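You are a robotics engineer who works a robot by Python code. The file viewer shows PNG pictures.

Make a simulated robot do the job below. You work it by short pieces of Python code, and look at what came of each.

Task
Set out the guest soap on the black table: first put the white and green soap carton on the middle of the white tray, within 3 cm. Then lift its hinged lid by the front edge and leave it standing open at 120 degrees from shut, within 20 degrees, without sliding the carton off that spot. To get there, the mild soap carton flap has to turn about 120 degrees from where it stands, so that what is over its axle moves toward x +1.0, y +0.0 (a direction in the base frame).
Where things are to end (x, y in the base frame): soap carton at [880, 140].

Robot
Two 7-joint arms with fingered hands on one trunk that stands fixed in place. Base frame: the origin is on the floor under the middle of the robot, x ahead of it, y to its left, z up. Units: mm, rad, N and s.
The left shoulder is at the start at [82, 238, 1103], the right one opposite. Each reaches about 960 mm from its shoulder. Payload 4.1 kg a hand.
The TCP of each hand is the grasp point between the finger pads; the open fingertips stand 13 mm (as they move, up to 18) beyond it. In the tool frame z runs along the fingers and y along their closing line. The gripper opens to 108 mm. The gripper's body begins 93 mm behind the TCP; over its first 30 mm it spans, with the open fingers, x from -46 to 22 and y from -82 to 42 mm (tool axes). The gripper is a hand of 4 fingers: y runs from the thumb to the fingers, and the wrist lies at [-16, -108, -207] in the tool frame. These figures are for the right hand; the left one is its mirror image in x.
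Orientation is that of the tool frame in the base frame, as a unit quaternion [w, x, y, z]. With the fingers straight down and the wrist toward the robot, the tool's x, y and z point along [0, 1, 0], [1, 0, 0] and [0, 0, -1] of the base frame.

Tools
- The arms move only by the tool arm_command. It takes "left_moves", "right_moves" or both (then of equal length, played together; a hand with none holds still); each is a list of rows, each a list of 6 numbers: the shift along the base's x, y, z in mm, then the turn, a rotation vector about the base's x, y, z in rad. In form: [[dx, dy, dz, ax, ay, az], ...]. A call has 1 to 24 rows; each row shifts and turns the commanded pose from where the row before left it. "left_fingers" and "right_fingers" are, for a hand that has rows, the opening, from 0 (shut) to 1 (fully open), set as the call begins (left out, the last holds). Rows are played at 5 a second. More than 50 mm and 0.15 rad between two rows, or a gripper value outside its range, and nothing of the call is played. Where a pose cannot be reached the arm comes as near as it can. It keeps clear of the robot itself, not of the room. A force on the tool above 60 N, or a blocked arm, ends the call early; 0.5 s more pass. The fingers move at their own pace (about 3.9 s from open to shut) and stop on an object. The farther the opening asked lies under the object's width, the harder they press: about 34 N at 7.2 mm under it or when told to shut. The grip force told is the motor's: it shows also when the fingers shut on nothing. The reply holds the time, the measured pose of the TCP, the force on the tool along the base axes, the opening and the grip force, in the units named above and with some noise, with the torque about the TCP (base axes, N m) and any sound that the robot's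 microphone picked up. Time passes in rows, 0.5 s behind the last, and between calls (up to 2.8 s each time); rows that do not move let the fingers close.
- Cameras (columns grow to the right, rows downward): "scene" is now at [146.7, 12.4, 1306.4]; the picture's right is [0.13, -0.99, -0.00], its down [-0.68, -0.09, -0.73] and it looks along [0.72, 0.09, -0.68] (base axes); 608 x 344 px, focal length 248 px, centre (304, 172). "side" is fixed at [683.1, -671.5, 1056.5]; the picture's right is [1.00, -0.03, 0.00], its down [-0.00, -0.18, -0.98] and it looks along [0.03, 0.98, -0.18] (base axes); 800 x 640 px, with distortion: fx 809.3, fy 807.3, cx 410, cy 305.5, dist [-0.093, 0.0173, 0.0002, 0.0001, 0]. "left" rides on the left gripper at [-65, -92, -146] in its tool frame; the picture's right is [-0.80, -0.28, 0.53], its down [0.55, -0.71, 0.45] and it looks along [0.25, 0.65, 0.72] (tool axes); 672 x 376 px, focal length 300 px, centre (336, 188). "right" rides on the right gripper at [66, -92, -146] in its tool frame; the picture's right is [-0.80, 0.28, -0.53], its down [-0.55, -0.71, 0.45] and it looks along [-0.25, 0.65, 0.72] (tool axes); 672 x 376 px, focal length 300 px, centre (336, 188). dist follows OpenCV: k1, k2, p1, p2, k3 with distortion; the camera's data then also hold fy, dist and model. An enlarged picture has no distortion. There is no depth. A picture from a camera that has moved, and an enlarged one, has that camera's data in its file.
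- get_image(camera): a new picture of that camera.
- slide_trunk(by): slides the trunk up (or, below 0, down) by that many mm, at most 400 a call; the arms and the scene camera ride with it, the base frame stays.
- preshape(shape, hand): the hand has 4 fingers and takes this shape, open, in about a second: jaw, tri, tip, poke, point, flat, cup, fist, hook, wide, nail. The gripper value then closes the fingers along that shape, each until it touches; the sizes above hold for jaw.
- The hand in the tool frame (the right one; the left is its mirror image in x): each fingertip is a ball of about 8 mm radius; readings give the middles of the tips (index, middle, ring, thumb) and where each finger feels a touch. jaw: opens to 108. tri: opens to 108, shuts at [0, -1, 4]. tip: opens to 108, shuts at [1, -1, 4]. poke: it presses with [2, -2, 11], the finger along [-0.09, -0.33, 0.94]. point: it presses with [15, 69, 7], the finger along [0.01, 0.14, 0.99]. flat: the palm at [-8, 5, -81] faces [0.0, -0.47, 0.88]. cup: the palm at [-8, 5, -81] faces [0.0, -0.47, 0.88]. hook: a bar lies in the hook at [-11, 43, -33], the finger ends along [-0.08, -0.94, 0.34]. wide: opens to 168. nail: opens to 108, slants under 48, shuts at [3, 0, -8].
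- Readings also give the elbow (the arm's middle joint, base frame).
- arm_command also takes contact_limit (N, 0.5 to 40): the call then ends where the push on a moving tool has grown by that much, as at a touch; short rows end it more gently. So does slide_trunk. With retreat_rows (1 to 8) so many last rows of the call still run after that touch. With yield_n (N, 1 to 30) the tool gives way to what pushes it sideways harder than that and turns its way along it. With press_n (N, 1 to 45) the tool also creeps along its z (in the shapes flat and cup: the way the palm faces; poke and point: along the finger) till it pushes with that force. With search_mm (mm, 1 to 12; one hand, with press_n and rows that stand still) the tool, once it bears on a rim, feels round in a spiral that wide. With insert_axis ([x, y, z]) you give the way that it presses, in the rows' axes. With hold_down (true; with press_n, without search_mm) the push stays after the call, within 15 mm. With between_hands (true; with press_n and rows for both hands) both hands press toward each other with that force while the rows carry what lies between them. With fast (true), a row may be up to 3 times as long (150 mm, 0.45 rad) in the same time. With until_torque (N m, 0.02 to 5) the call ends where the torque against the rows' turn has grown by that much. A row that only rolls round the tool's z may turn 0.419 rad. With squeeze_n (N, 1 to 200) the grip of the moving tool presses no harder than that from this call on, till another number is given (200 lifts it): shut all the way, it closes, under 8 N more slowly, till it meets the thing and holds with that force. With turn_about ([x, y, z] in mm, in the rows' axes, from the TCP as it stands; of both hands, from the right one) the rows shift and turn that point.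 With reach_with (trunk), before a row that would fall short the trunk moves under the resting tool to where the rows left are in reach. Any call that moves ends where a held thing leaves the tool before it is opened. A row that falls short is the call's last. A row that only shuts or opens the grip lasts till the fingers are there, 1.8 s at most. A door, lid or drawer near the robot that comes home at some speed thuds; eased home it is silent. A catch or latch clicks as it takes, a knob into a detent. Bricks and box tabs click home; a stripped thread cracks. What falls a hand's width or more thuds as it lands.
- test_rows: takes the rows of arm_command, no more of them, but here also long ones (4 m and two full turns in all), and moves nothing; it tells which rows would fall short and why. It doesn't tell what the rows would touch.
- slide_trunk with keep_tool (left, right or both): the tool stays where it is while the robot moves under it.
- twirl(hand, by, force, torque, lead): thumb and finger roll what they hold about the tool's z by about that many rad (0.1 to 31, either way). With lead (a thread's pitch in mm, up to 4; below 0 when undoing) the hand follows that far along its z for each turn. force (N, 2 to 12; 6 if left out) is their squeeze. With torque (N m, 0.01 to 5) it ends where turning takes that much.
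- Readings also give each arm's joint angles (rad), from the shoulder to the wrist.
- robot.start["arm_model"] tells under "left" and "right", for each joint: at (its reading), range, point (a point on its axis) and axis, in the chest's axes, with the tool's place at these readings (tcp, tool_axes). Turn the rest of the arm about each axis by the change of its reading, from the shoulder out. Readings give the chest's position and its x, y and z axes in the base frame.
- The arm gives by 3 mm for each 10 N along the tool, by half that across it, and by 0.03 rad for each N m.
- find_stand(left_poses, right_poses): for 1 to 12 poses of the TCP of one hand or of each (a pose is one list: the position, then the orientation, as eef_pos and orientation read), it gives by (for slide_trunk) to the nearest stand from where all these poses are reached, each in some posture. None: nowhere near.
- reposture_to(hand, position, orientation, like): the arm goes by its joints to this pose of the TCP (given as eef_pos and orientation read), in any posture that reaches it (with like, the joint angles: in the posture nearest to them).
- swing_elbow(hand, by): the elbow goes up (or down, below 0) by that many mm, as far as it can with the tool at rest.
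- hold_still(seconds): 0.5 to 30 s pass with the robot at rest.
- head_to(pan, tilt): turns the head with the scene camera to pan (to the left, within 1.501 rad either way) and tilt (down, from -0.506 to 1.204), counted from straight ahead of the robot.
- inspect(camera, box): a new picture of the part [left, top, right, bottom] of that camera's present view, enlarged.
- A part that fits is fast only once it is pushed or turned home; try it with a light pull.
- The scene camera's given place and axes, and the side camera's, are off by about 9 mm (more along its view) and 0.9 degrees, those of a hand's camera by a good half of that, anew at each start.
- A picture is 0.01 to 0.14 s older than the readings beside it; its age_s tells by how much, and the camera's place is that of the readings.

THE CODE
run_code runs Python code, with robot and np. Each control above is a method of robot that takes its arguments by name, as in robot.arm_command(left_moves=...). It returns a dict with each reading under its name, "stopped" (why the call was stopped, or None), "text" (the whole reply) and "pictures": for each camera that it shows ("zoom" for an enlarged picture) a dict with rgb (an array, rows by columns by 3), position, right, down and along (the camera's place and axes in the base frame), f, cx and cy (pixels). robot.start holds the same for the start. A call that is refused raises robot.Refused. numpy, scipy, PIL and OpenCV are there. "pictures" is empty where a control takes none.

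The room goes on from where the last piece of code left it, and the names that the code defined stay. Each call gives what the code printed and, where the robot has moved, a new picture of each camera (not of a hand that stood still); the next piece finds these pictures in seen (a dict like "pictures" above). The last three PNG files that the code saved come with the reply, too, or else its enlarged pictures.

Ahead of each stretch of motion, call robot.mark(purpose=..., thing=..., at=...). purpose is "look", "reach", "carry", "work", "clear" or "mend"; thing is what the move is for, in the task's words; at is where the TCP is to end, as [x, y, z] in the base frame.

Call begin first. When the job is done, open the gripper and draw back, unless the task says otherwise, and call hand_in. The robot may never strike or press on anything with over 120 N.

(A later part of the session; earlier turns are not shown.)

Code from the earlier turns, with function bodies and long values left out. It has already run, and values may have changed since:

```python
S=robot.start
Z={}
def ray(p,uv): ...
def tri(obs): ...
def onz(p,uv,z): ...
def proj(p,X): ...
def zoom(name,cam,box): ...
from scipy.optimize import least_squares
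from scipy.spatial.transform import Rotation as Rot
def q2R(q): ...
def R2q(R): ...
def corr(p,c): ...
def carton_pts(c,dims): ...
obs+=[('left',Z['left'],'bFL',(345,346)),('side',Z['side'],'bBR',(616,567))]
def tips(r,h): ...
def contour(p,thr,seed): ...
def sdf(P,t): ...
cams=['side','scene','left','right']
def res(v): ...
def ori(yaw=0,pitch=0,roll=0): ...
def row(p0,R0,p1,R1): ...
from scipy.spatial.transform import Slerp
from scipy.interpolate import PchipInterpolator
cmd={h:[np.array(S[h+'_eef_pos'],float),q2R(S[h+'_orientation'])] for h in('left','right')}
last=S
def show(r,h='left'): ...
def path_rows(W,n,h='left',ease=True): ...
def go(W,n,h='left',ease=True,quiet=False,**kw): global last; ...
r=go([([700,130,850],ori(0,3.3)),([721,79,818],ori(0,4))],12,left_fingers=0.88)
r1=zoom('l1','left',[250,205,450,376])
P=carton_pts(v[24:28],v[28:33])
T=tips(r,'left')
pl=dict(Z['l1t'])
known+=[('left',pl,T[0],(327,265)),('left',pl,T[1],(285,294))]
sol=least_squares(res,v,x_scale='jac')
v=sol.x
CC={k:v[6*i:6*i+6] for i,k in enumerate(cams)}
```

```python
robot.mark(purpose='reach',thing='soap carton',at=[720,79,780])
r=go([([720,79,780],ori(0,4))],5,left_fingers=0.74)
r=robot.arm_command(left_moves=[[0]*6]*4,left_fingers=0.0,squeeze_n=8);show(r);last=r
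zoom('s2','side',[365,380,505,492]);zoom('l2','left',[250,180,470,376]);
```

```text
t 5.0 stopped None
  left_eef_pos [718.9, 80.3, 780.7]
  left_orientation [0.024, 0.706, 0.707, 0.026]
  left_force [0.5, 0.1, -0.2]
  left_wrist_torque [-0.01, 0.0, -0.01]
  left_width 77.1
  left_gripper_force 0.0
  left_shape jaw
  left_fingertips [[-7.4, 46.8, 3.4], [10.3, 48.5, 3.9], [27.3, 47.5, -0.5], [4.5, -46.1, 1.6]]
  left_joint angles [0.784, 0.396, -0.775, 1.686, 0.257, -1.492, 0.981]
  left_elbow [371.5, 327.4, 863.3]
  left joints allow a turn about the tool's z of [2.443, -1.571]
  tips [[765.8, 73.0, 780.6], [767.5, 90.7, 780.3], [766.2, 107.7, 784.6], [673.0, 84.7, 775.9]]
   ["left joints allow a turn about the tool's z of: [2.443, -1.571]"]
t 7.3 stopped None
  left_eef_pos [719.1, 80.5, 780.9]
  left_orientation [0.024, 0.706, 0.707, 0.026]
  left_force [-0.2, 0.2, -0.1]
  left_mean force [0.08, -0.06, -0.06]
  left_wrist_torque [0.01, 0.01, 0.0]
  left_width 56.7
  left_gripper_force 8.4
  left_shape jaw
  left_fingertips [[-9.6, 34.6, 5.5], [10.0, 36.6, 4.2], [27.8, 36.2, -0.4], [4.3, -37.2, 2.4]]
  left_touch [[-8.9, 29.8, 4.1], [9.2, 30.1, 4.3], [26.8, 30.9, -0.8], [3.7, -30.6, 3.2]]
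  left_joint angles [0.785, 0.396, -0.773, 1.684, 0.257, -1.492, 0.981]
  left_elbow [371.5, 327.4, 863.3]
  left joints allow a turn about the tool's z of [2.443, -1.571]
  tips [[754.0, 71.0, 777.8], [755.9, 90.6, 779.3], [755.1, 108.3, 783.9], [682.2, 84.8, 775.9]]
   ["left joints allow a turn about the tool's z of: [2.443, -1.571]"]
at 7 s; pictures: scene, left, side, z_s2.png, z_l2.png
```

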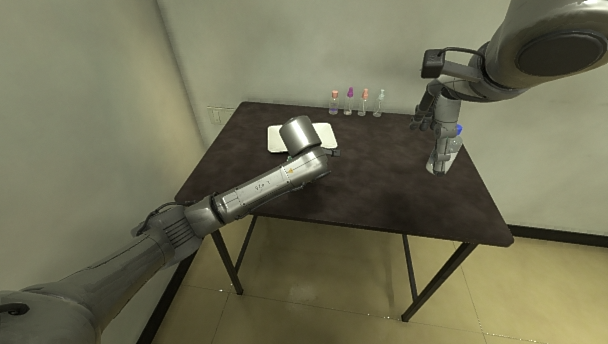

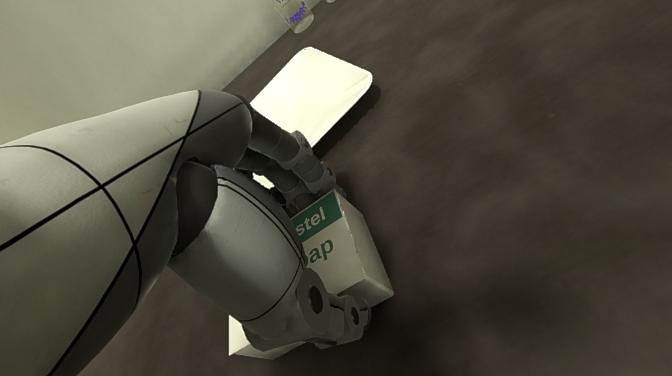

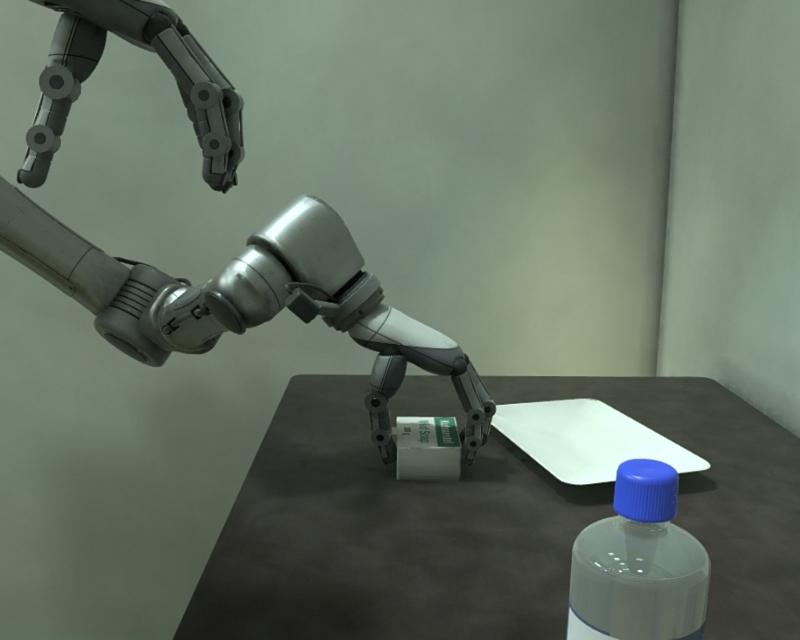

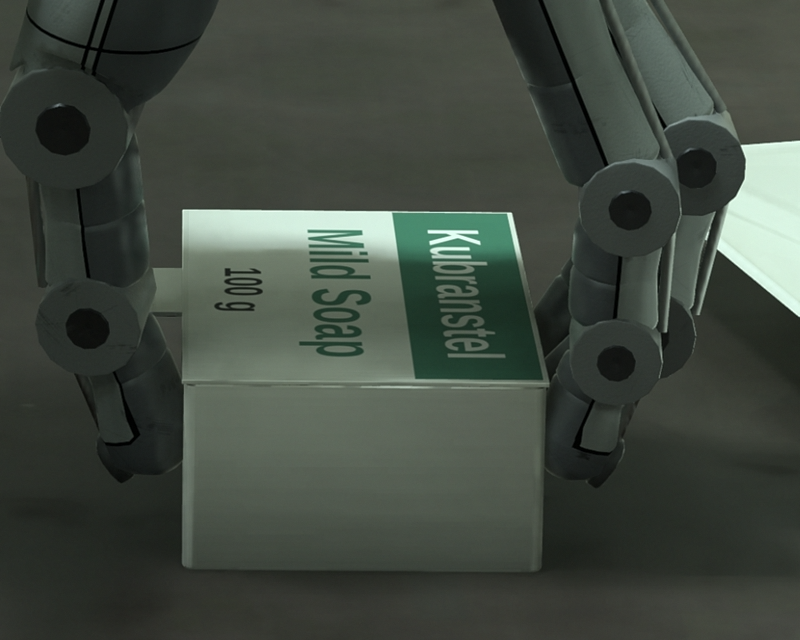

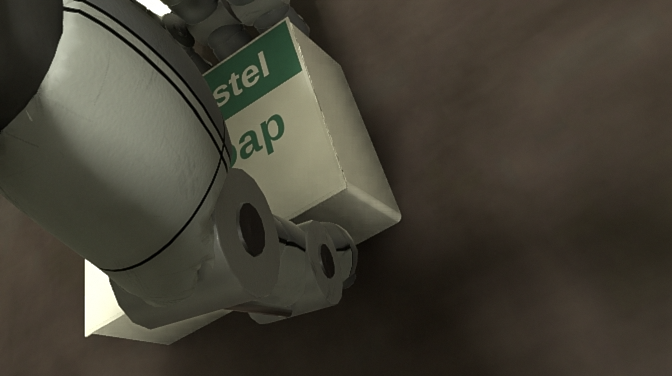

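```python
robot.mark(purpose='carry',thing='soap carton',at=[892.5,107.5,786])
r=go([([727,80,818],ori(0,4)),([800,93,832],ori(7,4)),([880,106,822],ori(14.5,4)),([892.5,107.5,798],ori(15,4))],14)
zoom('s3','side',[505,360,665,488]);zoom('l3','left',[230,150,490,376]);zoom('r3','right',[100,0,290,120]);
```

```text
t 10.7 stopped None
  left_eef_pos [892.0, 106.4, 800.7]
  left_orientation [0.022, 0.61, 0.792, 0.028]
  left_force [0.3, 0.6, -1.5]
  left_wrist_torque [-0.02, 0.01, 0.0]
  left_width 56.4
  left_gripper_force 7.9
  left_shape jaw
  left_fingertips [[-9.6, 34.6, 5.5], [10.0, 36.6, 4.2], [27.8, 36.2, -0.4], [4.3, -37.2, 2.4]]
  left_touch [[-9.1, 29.9, 4.4], [9.8, 30.0, 4.5], [26.5, 31.0, 0.0], [3.6, -30.8, 3.3]]
  left_joint angles [1.176, 0.206, -0.763, 0.756, 0.337, -1.154, 0.991]
  left_elbow [447.5, 215.4, 979.5]
  left joints allow a turn about the tool's z of [0.873, -0.349]
  tips [[928.2, 106.0, 797.7], [925.0, 125.5, 799.1], [919.8, 142.5, 803.7], [855.2, 101.1, 795.7]]
   ["left joints allow a turn about the tool's z of: [0.873, -0.349]"]
at 11 s; pictures: scene, left, side, z_s3.png, z_l3.png, z_r3.png
```

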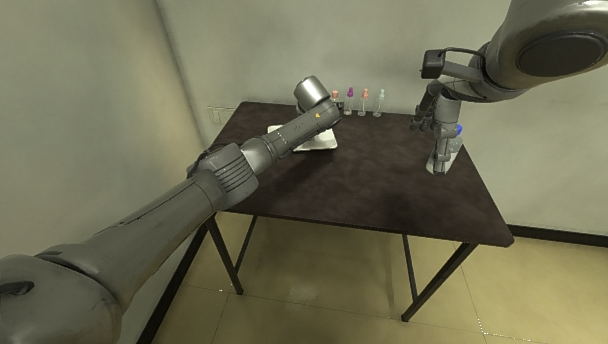

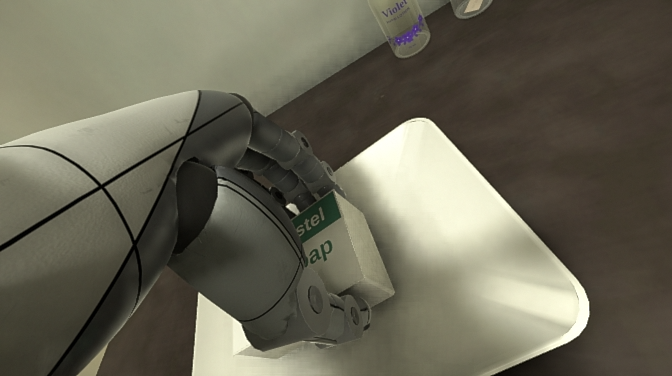

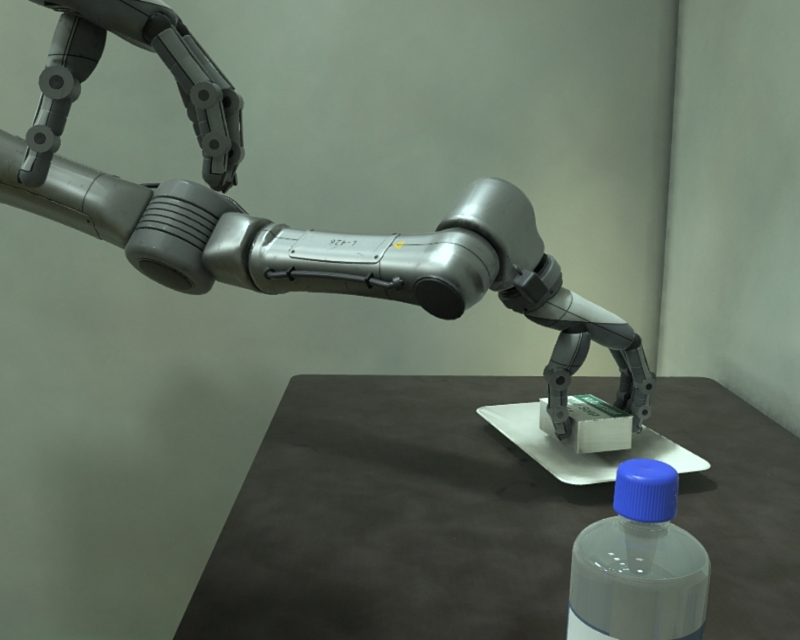

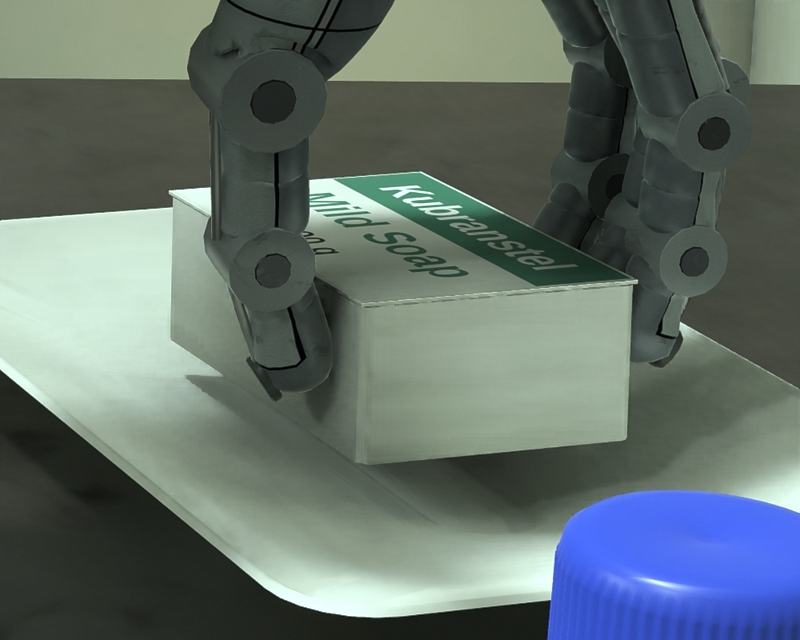

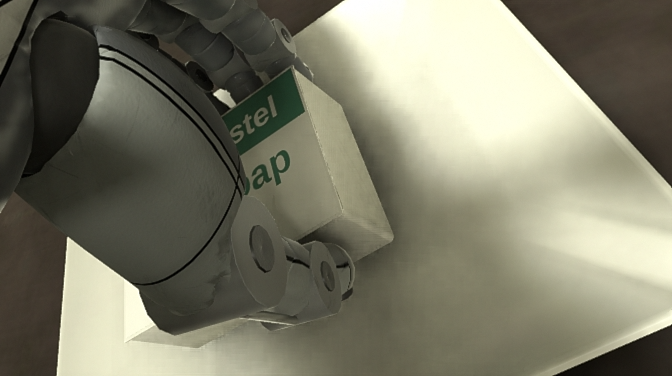

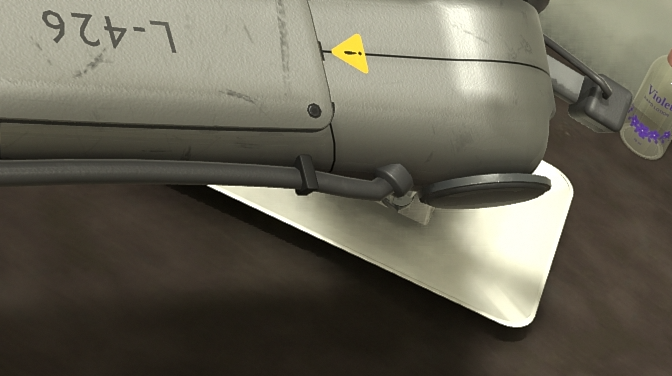

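```python
DIM=v[28:33].copy();L0=carton_pts([0,0,0,0],DIM)
def fitpose(ob,x0,prior=0.05):
    def f(x):
        R=Rot.from_euler('ZYX',x[3:6]).as_matrix();out=[x[4]/prior,x[5]/prior]
        for c,n,k,uv in ob:
            p=corr(Z[n],CC[c]);X=x[:3]+R@L0[k]
            out+=list((proj(p,X)-uv)*np.linalg.norm(X-p['position'])/p['f']/.5)
        return np.array(out)
    s=least_squares(f,x0,x_scale='jac');print('pose',s.x[:3],np.degrees(s.x[3:]),'res',s.fun[2:]*.5);return s.x
x=fitpose([('side','s3','FL',(169,191)),('side','s3','FR',(361,303)),('side','s3','BL',(421,172)),('side','s3','BR',(637,280)),('side','s3','bFR',(362,464)),('side','s3','bBR',(627,439)),('left','l3','BR',(293,66)),('left','l3','FR',(342,214)),('left','l3','bFR',(394,239)),('left','l3','FL',(124,341))],[884,137,810,.26,0,0])
r=go([([892.8,108,780],ori(15,4))],9,ease=False,contact_limit=2.5)
zoom('s4','side',[505,370,665,498]);
```

```text
pose [884.4 138.5 808.8] [14.  -0.4 -2.5] res [ 0.2  0.1  0.3 -0.   0.5  0.2  0.6 -0.  -0.5  0.2  0.4  0.1 -0.4 -0.6  0.2  0.1 -0.2  0.6 -0.3  1. ]
t 13.1 stopped stopped in row 9 (left hand): the force on the tool changed by as much as was asked; the commanded pose now lies on the row's line, as far along as the tool got
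  left_eef_pos [891.5, 106.5, 785.6]
  left_orientation [0.022, 0.609, 0.792, 0.029]
  left_force [0.0, -0.3, -0.5]
  left_wrist_torque [0.0, 0.02, 0.02]
  left_width 56.5
  left_gripper_force 8.2
  left_shape jaw
  left_fingertips [[-8.6, 34.7, 4.5], [10.0, 36.6, 4.2], [27.8, 36.2, -0.4], [4.3, -37.2, 2.4]]
  left_touch [[-9.9, 30.3, 3.9], [9.9, 30.9, 3.8], [26.4, 29.8, -0.3], [3.7, -30.9, 2.1]]
  left_joint angles [1.169, 0.192, -0.77, 0.723, 0.328, -1.122, 0.997]
  left_elbow [445.3, 210.0, 972.9]
  left joints allow a turn about the tool's z of [0.873, -0.349]
  tips [[927.5, 107.2, 783.6], [924.5, 125.6, 784.1], [919.2, 142.6, 788.6], [854.7, 101.2, 780.5]]
   ["left joints allow a turn about the tool's z of: [0.873, -0.349]", "stopped in row 9 (left hand): the force on the tool changed by as much as was asked; the commanded pose now lies on the row's line, as far along as the tool got"]
at 13 s; pictures: scene, left, side, z_s4.png
```

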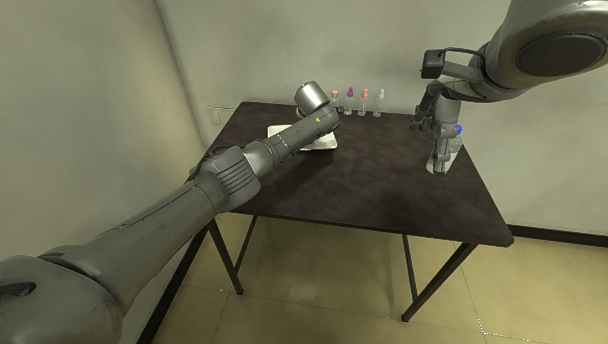

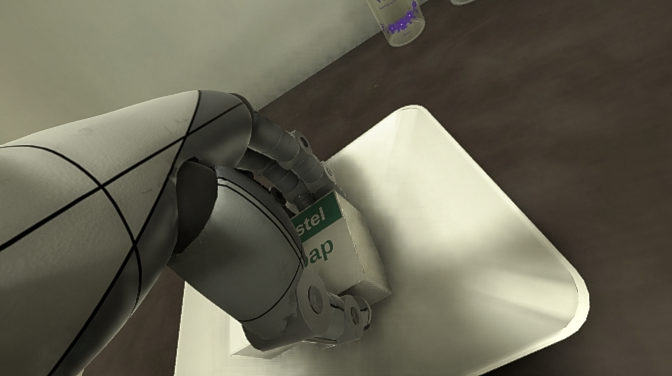

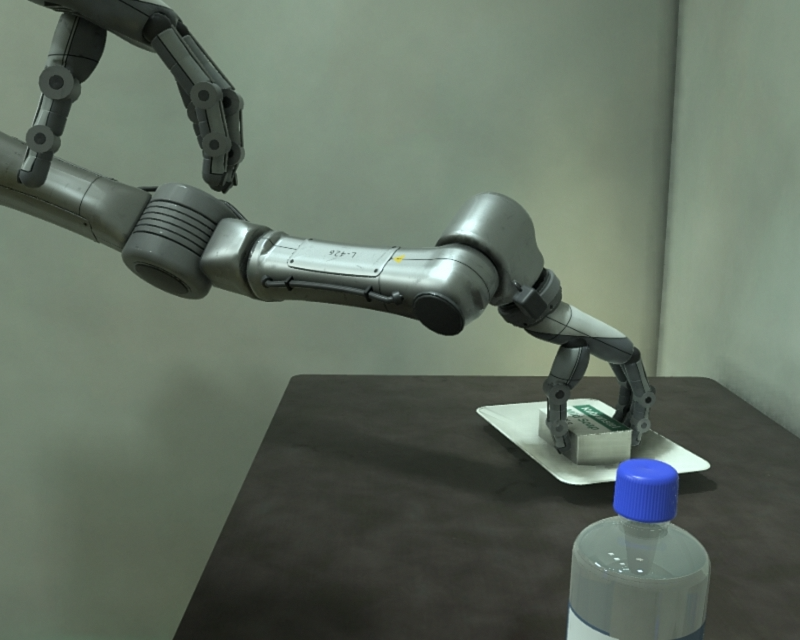

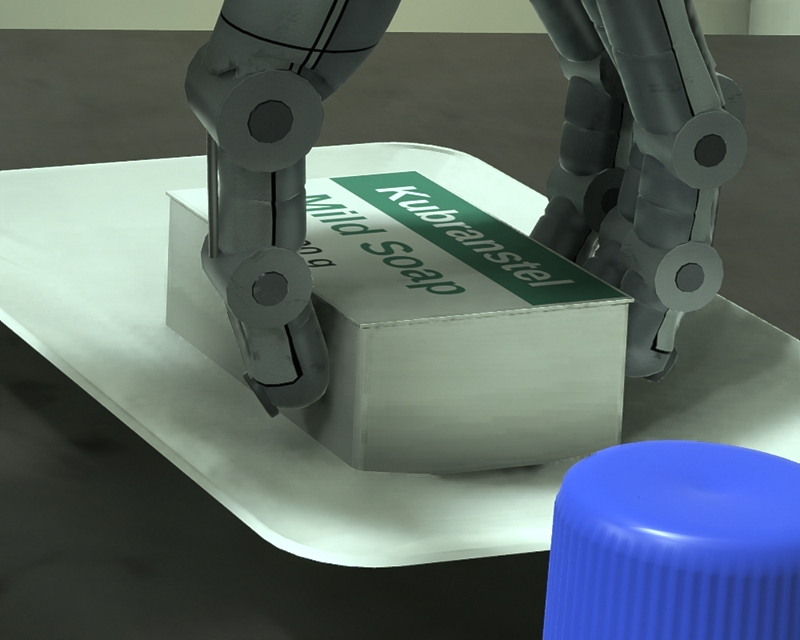

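```python
zoom('l4','left',[230,150,490,376]);zoom('w4','side',[380,180,600,356]);
AM=S['arm_model']['left']
def fk(q,rd):
    R=np.eye(3);t=np.zeros(3);J=[]
    for i in range(7):
        a=np.array(AM['axis'][i]);p=np.array(AM['point'][i]);J.append((R@p+t,R@a))
        Ri=Rot.from_rotvec(a*(q[i]-AM['at'][i])).as_matrix();t=R@(p-Ri@p)+t;R=R@Ri
    Cx=np.array(rd['chest axes']).T;c=np.array(rd['chest position'])
    return c+Cx@(R@AM['tcp']+t),Cx@R@np.array(AM['tool_axes']).T,[(c+Cx@p,Cx@a) for p,a in J]
p,R,J=fk(r['left_joint angles'],r);print(p,J[5],J[3],r['chest position'])
ps=corr(Z['w4'],CC['side'])
for d in (0,60,80,100,120,140): print(d,J[5][0]+d*J[5][1],proj(ps,J[5][0]+d*J[5][1]))
psc=corr(S['pictures']['scene'],CC['scene'])
for uv in [(243,102),(420,115),(175,200),(514,241),(333,113),(348,113),(378,116)]: print(uv,onz(psc,uv,757))
th=np.array([4.5,-46.1,1.6])
c=np.array([884,138,794.]);Rc=Rot.from_euler('z',14,degrees=True).as_matrix()
R38=ori(15,38)
W=[tuple(cmd['left'])]+[(c+Rc@np.array(a)-R38@th,R38) for a in [(-48,0,-14),(-40.5,0,-14),(-38,0,10),(0,0,50),(50,0,49)]]
print(robot.test_rows(left_moves=[row(*a,*b) for a,b in zip(W[:-1],W[1:])])['text'])
q=np.array(r['left_joint angles']);off=np.array(r['left_eef_pos'])-p
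for pt,Rt_ in W[1:]:
    qp=q.copy()
    def f(q):
        p,R,J=fk(q,r);return np.r_[p+off-pt,300*Rot.from_matrix(R@Rt_.T).as_rotvec(),1*(q-qp)]
    q=least_squares(f,q).x;J=fk(q,r)[2];print(np.round(q,2).tolist(),J[3][0],J[5][0],np.round(J[5][1],2).tolist())
```

```text
[889.4 107.1 790.1] (array([765.6,  90.6, 988.2]), array([-0.5, -0.7, -0.6])) (array([448.3, 211.2, 972. ]), array([-0.3, -0.5, -0.8])) [5.6, -1.0, 1099.4]
0 [765.6  90.6 988.2] [370.7 214.1]
60 [737.5  49.5 954.8] [271.8 362.4]
80 [728.1  35.8 943.7] [236.6 415.1]
100 [718.7  22.1 932.6] [200.2 469.6]
120 [709.3   8.4 921.5] [162.7 525.9]
140 [699.9  -5.3 910.3] [123.8 584.2]
(243, 102) [1141.5  448.8  757. ]
(420, 115) [1149.9 -333.8  757. ]
(175, 200) [547.6 447.7 757. ]
(514, 241) [ 552.9 -449.5  757. ]
(333, 113) [1107.7   34.7  757. ]
(348, 113) [1117.9  -29.2  757. ]
(378, 116) [1112.9 -155.5  757. ]
every row is in reach
left fingertips at the last pose, as now bent (base frame): [[999.0, 155.0, 892.0], [995.0, 174.0, 892.0], [989.0, 190.0, 896.0], [940.0, 153.0, 848.0]]
[0.88, 0.34, -0.88, 1.14, -0.42, -1.05, 1.47] [395.2 295.3 884.4] [661.   92.3 910.7] [-0.22, -0.16, -0.96]
[0.89, 0.34, -0.88, 1.11, -0.41, -1.02, 1.48] [398.4 292.3 888.1] [668.2  94.2 910.7] [-0.23, -0.15, -0.96]
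[0.91, 0.35, -0.86, 1.15, -0.38, -1.05, 1.44] [403.9 295.  896.8] [670.7  94.8 934.7] [-0.21, -0.2, -0.96]
[1.01, 0.34, -0.85, 1.03, -0.3, -0.99, 1.39] [426.3 282.8 930.6] [707.5 104.  974.7] [-0.2, -0.24, -0.95]
[1.13, 0.28, -0.88, 0.69, -0.28, -0.78, 1.47] [445.6 244.9 964.3] [756.  116.1 973.7] [-0.22, -0.17, -0.96]
at 13 s; pictures: scene, side, z_l4.png, z_w4.png
```

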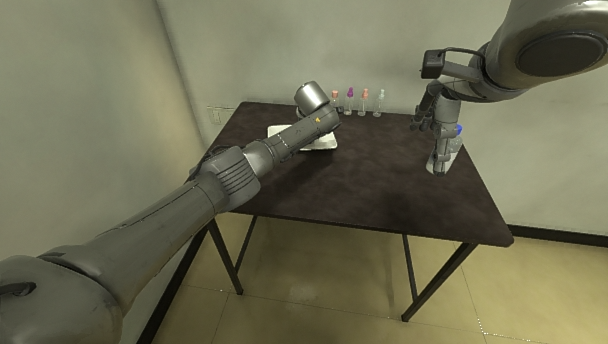

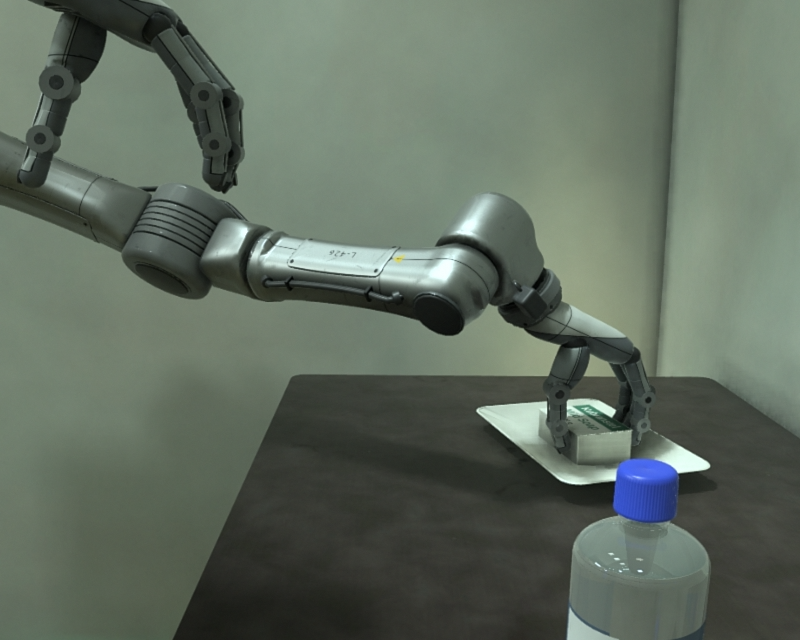

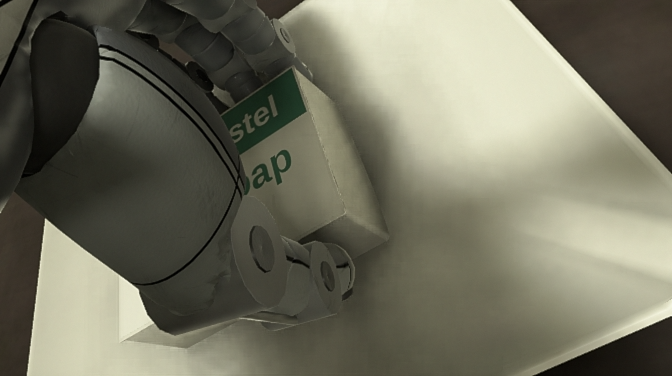

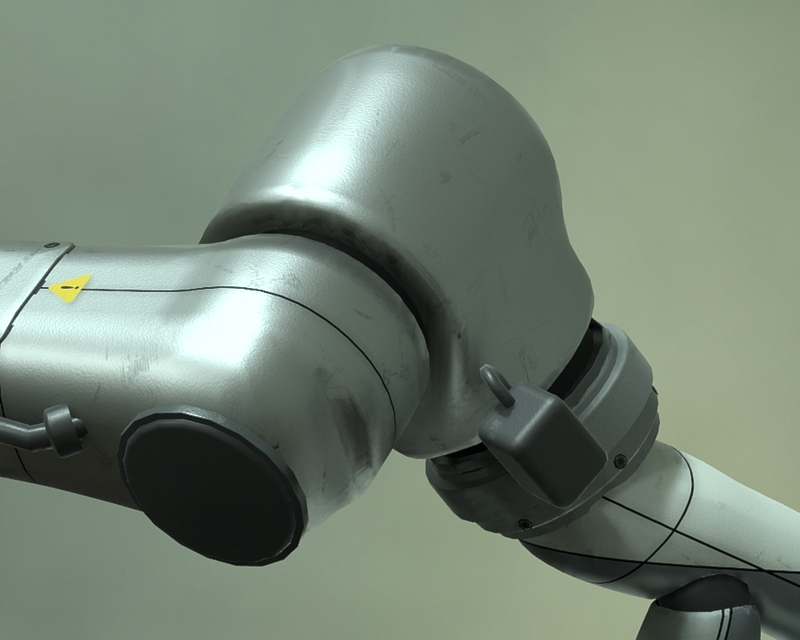

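```python
x=fitpose([('side','s4','FL',(165,193)),('side','s4','FR',(359,325)),('side','s4','BL',(415,171)),('side','s4','BR',(633,299)),('left','l4','BR',(293,67)),('left','l4','FR',(344,214)),('left','l4','FL',(119,341))],[884,137,795,.26,0,0])
robot.mark(purpose='clear',thing='soap carton',at=[891.5,106.5,788])
r=robot.arm_command(left_moves=[[0]*6,[0]*6,[0,0,1.5,0,0,0],[0,0,1.5,0,0,0]],left_fingers=0.72);show(r);last=r
cmd['left'][0]=cmd['left'][0]+[0,0,3]
if not r['stopped'] and r['left_width']>70:
    th=np.array(r['left_fingertips'][3])
    t0=cmd['left'][0]+cmd['left'][1]@th
    t1=x[:3]+Rc@np.array([-48,0,0]);t1[2]=786
    W=[]
    for s in (0.25,0.5,0.75,1):
        Rr=ori(15,4+34*s);W.append((t0+(t1-t0)*s-Rr@th,Rr))
    robot.mark(purpose='reach',thing='front edge of the soap carton lid',at=[float(a) for a in W[-1][0]])
    r=go(W,8)
zoom('s5','side',[505,370,665,498]);zoom('l5','left',[300,230,560,376]);
```

```text
pose [883.8 137.3 795.6] [14.3 -0.7 -0.5] res [-0.1  0.3 -0.3  0.4  0.5  0.5  0.1  0.3 -0.3 -1.3  0.1 -0.1 -0.9  0.7]
t 15.8 stopped None
  left_eef_pos [891.0, 107.7, 790.5]
  left_orientation [0.022, 0.61, 0.792, 0.029]
  left_force [-0.6, 0.2, 0.1]
  left_wrist_torque [0.0, 0.01, -0.01]
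  left_width 78.2
  left_gripper_force 0.1
  left_shape jaw
  left_fingertips [[-8.8, 47.3, 4.7], [9.9, 46.2, 4.0], [27.1, 46.8, -0.3], [5.2, -47.2, 2.8]]
  left_joint angles [1.166, 0.197, -0.766, 0.74, 0.325, -1.133, 0.997]
  left_elbow [449.5, 213.0, 974.4]
  left joints allow a turn about the tool's z of [0.873, -0.349]
  tips [[939.2, 111.3, 789.2], [933.3, 129.1, 789.9], [929.2, 145.8, 794.2], [844.4, 100.8, 784.3]]
   ["left joints allow a turn about the tool's z of: [0.873, -0.349]"]
t 18.5 stopped None
  left_eef_pos [871.8, 130.0, 817.2]
  left_orientation [0.195, 0.574, 0.752, 0.258]
  left_force [0.2, -0.4, -1.2]
  left_wrist_torque [0.05, -0.09, 0.03]
  left_width 78.3
  left_gripper_force 0.1
  left_shape jaw
  left_fingertips [[-8.8, 47.3, 4.7], [9.9, 46.2, 4.0], [27.1, 46.8, -0.3], [5.2, -47.2, 2.8]]
  left_joint angles [0.88, 0.339, -0.873, 1.155, -0.412, -1.063, 1.457]
  left_elbow [394.7, 295.5, 885.9]
  left joints allow a turn about the tool's z of [1.745, -1.396]
  tips [[913.0, 132.1, 842.4], [906.8, 149.8, 842.3], [900.2, 165.8, 846.2], [836.1, 125.7, 786.1]]
   ["left joints allow a turn about the tool's z of: [1.745, -1.396]"]
at 18 s; pictures: scene, left, side, z_s5.png, z_l5.png
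```

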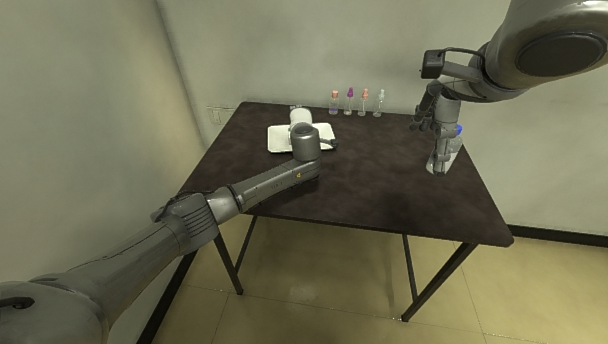

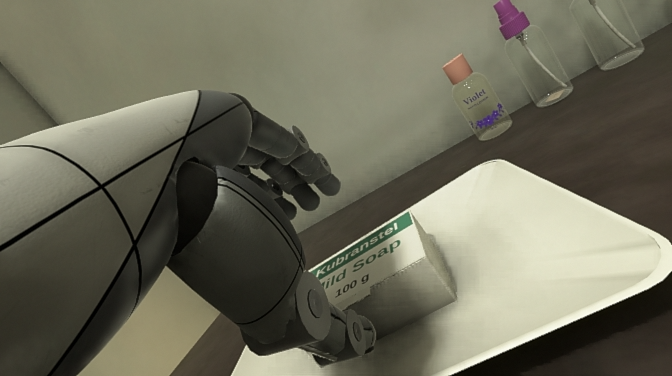

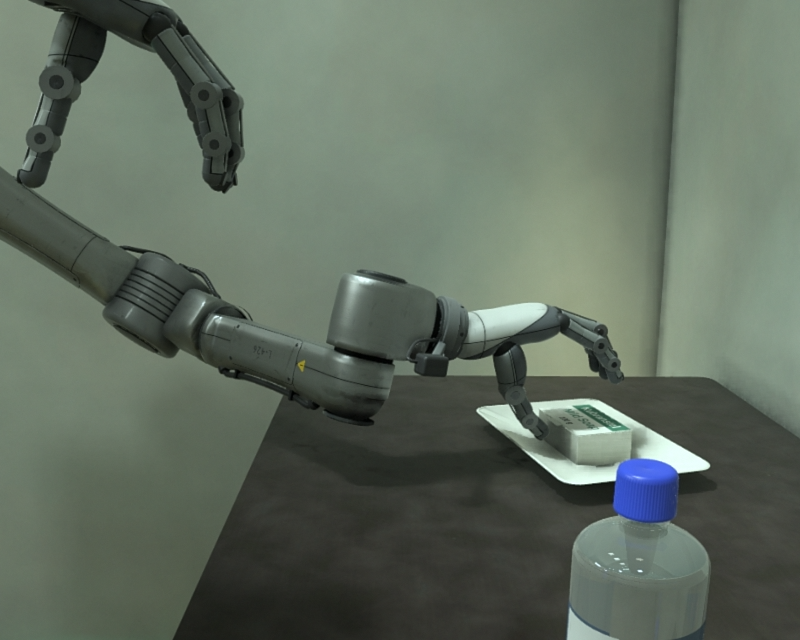

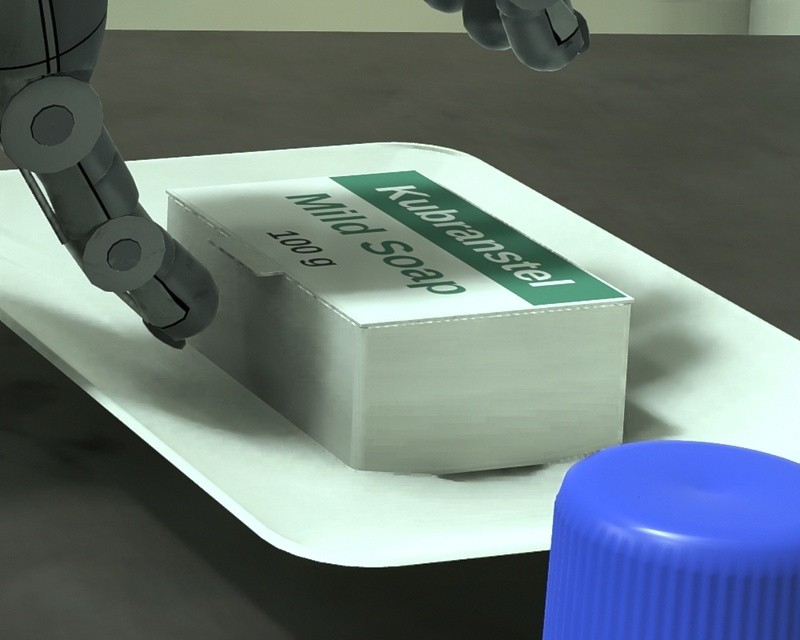

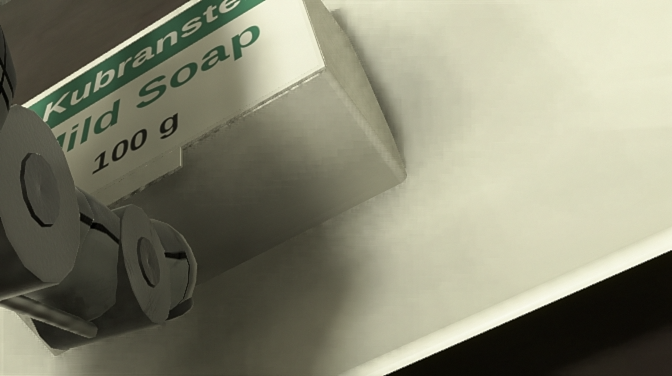

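```python
x=fitpose([('side','s5','FL',(165,193)),('side','s5','FR',(359,325)),('side','s5','BL',(416,170)),('side','s5','BR',(634,298)),('side','s5','TR',(259,274)),('side','s5','TL',(209,239)),('left','l5','FR',(326,65)),('left','l5','TR',(183,166))],x)
cc=x[:3].copy();Rc=Rot.from_euler('z',x[3]).as_matrix()
loc=lambda P:(np.array(P)-cc)@Rc
tt=tips(r,'left')[3];print('thumb local',loc(tt),proj(corr(Z['s5'],CC['side']),tt),proj(corr(Z['l5'],CC['left']),tt))
tv,e=tri([(corr(Z['s5'],CC['side']),(183,300)),(corr(Z['l5'],CC['left']),(152,262))]);print('vision',loc(tv),e)
err=tt-(cmd['left'][0]+cmd['left'][1]@th);print(err)
def tcp_for(l,R=R38): return (cc+Rc@np.array(l,float)-R@th-err,R)
def ball(deg,u,w=8.5):
    a=np.radians(deg);return [31-u*np.cos(a)-w*np.sin(a),0,-0.7+u*np.sin(a)-w*np.cos(a)]
if np.linalg.norm(loc(tv)[[0,2]]-loc(tt)[[0,2]])<2:
    robot.mark(purpose='work',thing='soap carton lid',at=[float(a) for a in tcp_for(ball(25,68.5))[0]])
    r=go([tcp_for([-41,0,-11]),tcp_for([-39.5,0,-8]),tcp_for([-39.3,0,1]),tcp_for(ball(16,69.5)),tcp_for(ball(25,68.5))],14,contact_limit=5)
    print(loc(tips(r,'left')[3]))
    zoom('s6','side',[505,360,665,488]);zoom('l6','left',[280,200,560,376]);
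```

```text
pose [883.7 136.6 796.4] [14.5 -0.7 -0.4] res [-0.1 -0.2  0.1 -0.   0.2  0.1  0.2 -0.  -0.2  0.2 -0.3  0.2  0.1  0.  -0.3 -0.2]
thumb local [-48.9   1.4 -10.3] [174.2 304. ] [152.6 276.5]
vision [-47.1   0.6  -9. ] [0.2 0.2]
[-1.1  0.   0.1]
at 18 s; pictures: none, as the robot has not moved
```

```python
err=(tt+tv)/2-(cmd['left'][0]+cmd['left'][1]@th)
robot.mark(purpose='work',thing='soap carton lid',at=[float(a) for a in tcp_for(ball(25,68.5))[0]])
r=go([tcp_for([-41,0,-11]),tcp_for([-39.5,0,-8]),tcp_for([-39.3,0,1]),tcp_for(ball(16,69.5)),tcp_for(ball(25,68.5))],14,contact_limit=5)
print(loc(tips(r,'left')[3]))
zoom('s6','side',[505,360,665,488]);zoom('l6','left',[280,200,560,376]);
```

```text
t 21.6 stopped None
  left_eef_pos [885.6, 133.3, 847.4]
  left_orientation [0.195, 0.574, 0.752, 0.258]
  left_force [0.3, -0.3, 0.2]
  left_wrist_torque [0.01, 0.01, -0.01]
  left_width 78.1
  left_gripper_force 0.1
  left_shape jaw
  left_fingertips [[-8.8, 47.3, 4.7], [9.9, 46.2, 4.0], [27.1, 46.8, -0.3], [5.2, -47.2, 2.8]]
  left_joint angles [0.93, 0.347, -0.857, 1.154, -0.356, -1.072, 1.412]
  left_elbow [408.1, 293.2, 905.0]
  left joints allow a turn about the tool's z of [1.396, -1.222]
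  tips [[926.8, 135.4, 872.6], [920.6, 153.1, 872.5], [914.0, 169.1, 876.4], [849.9, 129.0, 816.3]]
   ["left joints allow a turn about the tool's z of: [1.396, -1.222]"]
[-34.7   1.1  19.9]
at 22 s; pictures: scene, left, side, z_s6.png, z_l6.png
```

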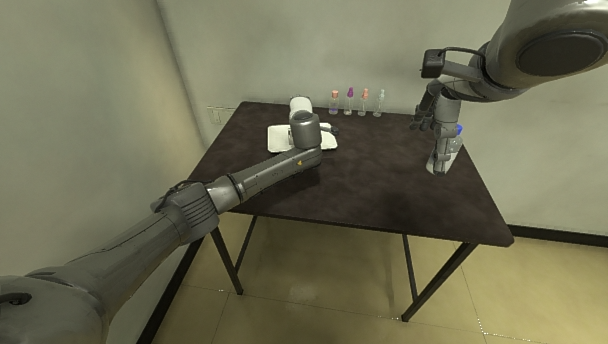

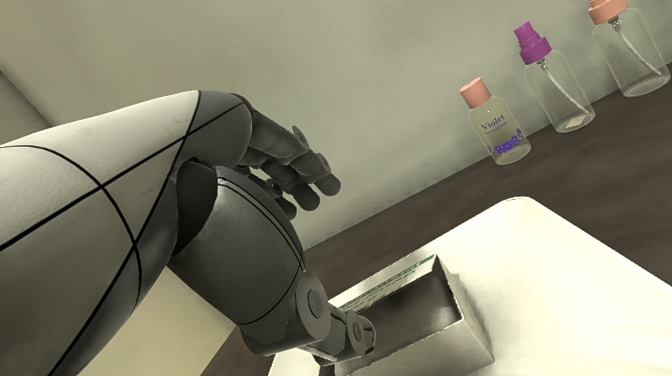

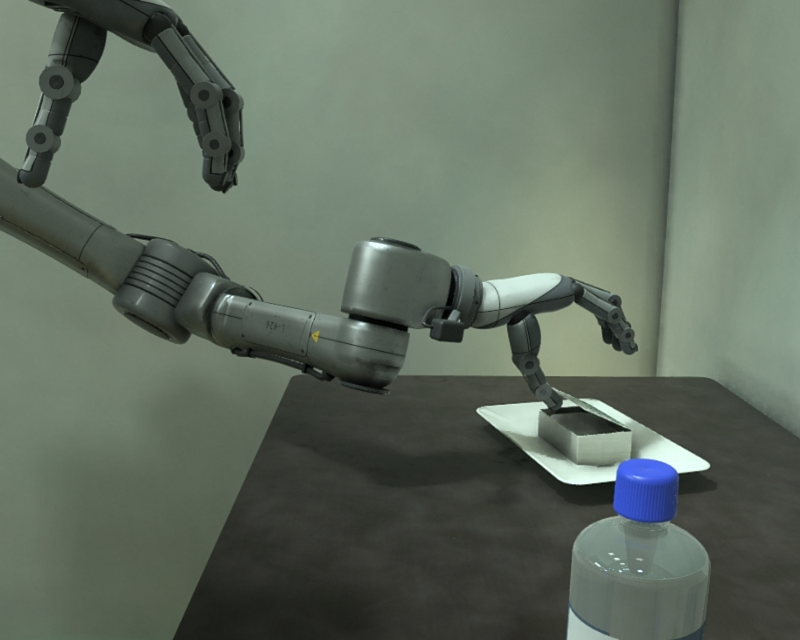

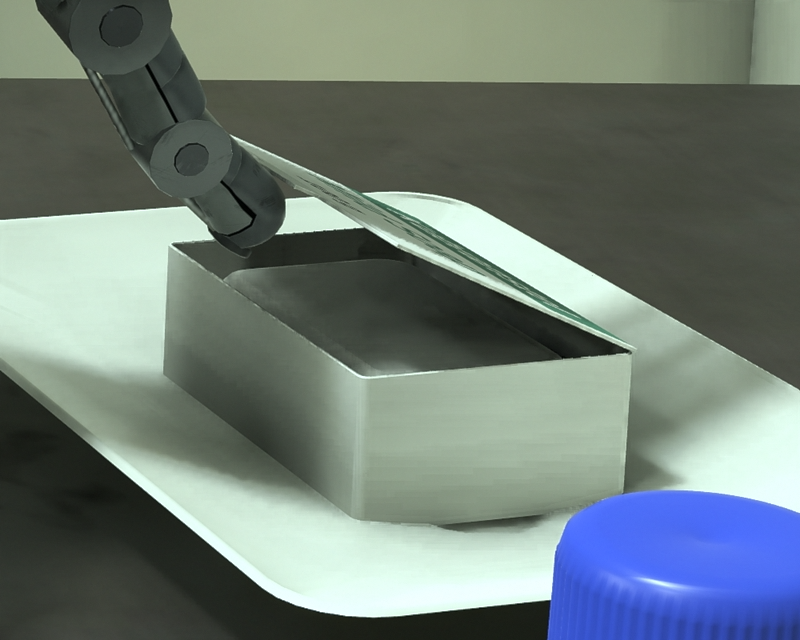

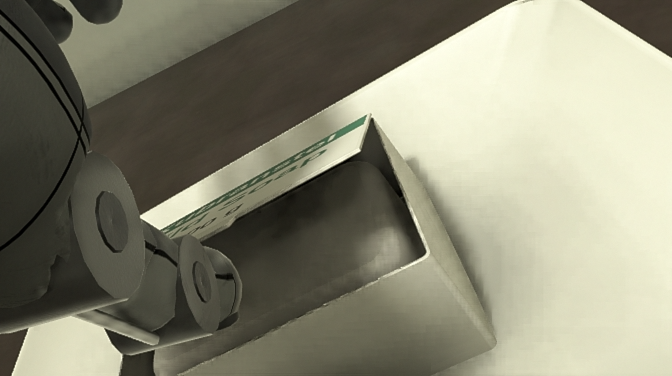

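```python
W=[tcp_for(ball(a,np.interp(a,[25,45,80,120],[68.5,66,60,58]),8.5)) for a in (35,45,55,65,75,85,95,105,112,119)]
robot.mark(purpose='work',thing='soap carton lid',at=[float(a) for a in W[-1][0]])
r=go(W,22,contact_limit=4)
print(loc(tips(r,'left')[3]))
zoom('s7','side',[510,335,700,487]);zoom('l7','left',[250,150,560,376]);
```

```text
t 26.8 stopped None
  left_eef_pos [969.7, 154.3, 881.3]
  left_orientation [0.196, 0.575, 0.752, 0.258]
  left_force [1.2, -0.7, 0.6]
  left_wrist_torque [0.01, 0.04, 0.0]
  left_width 78.1
  left_gripper_force 0.1
  left_shape jaw
  left_fingertips [[-8.8, 47.3, 4.7], [9.9, 46.2, 4.0], [27.1, 46.8, -0.3], [5.2, -47.2, 2.8]]
  left_joint angles [1.145, 0.274, -0.871, 0.691, -0.276, -0.799, 1.445]
  left_elbow [444.2, 245.5, 967.3]
  left joints allow a turn about the tool's z of [0.873, -0.349]
  tips [[1010.9, 156.3, 906.6], [1004.7, 174.0, 906.5], [998.1, 190.1, 910.3], [934.0, 150.0, 850.2]]
   ["left joints allow a turn about the tool's z of: [0.873, -0.349]"]
[52.   0.4 53.8]
at 27 s; pictures: scene, left, side, z_s7.png, z_l7.png
```

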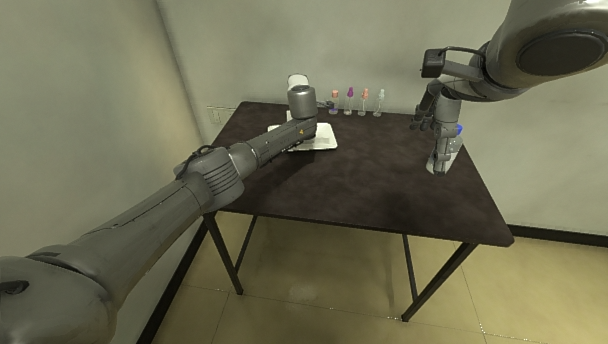

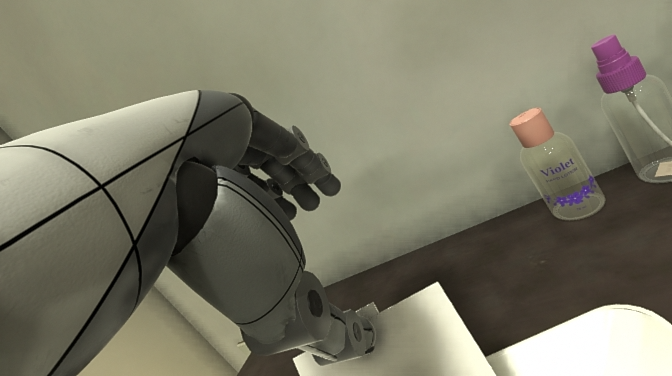

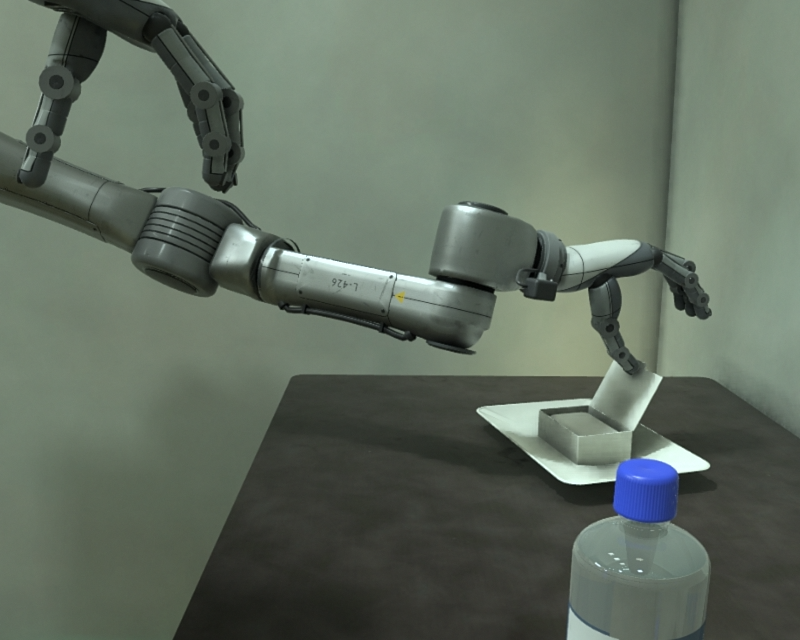

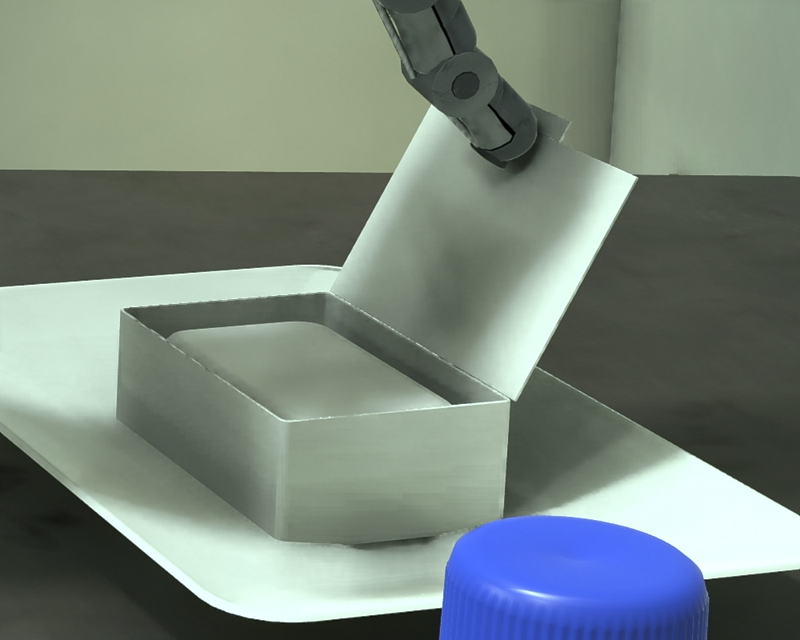

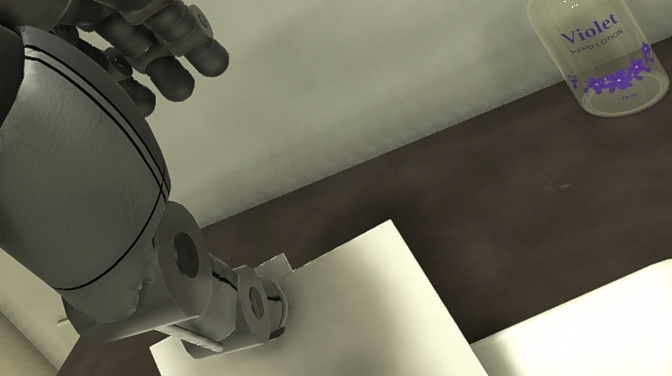

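```python
def lid_angle(n,c,uv,side=-1):
    Rf=Rot.from_euler('ZYX',x[3:6]).as_matrix();p=corr(Z[n],CC[c])
    A=np.arange(0,180,.25);E=[np.linalg.norm(proj(p,cc+Rf@np.array([31-62*np.cos(np.radians(a)),side*46,62*np.sin(np.radians(a))]))-uv) for a in A]
    return A[np.argmin(E)],min(E)
print(lid_angle('s7','side',(638,178)),lid_angle('l7','left',(390,219)))
pe=cmd['left'][0]+Rc@np.array([-190,0,120])
robot.mark(purpose='clear',thing='soap carton lid',at=[float(a) for a in pe])
r=go([(cmd['left'][0]+Rc@np.array([-38,0,24]),R38)],4)
zoom('s8','side',[510,335,700,487]);
```

```text
(np.float64(120.75), np.float64(4.912060333998967)) (np.float64(116.5), np.float64(1.2616968881276955))
t 28.1 stopped None
  left_eef_pos [932.3, 143.8, 907.2]
  left_orientation [0.195, 0.574, 0.752, 0.258]
  left_force [0.6, 0.4, 0.3]
  left_wrist_torque [0.0, 0.01, 0.03]
  left_width 78.1
  left_gripper_force 0.0
  left_shape jaw
  left_fingertips [[-8.8, 47.3, 4.7], [9.9, 46.2, 4.0], [27.1, 46.8, -0.3], [5.2, -47.2, 2.8]]
  left_joint angles [1.072, 0.346, -0.838, 1.004, -0.246, -0.998, 1.353]
  left_elbow [435.5, 278.2, 953.4]
  left joints allow a turn about the tool's z of [1.222, -0.873]
  tips [[973.5, 145.9, 932.4], [967.3, 163.6, 932.3], [960.7, 179.6, 936.2], [896.6, 139.5, 876.1]]
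   ["left joints allow a turn about the tool's z of: [1.222, -0.873]"]
at 28 s; pictures: scene, left, side, z_s8.png
```

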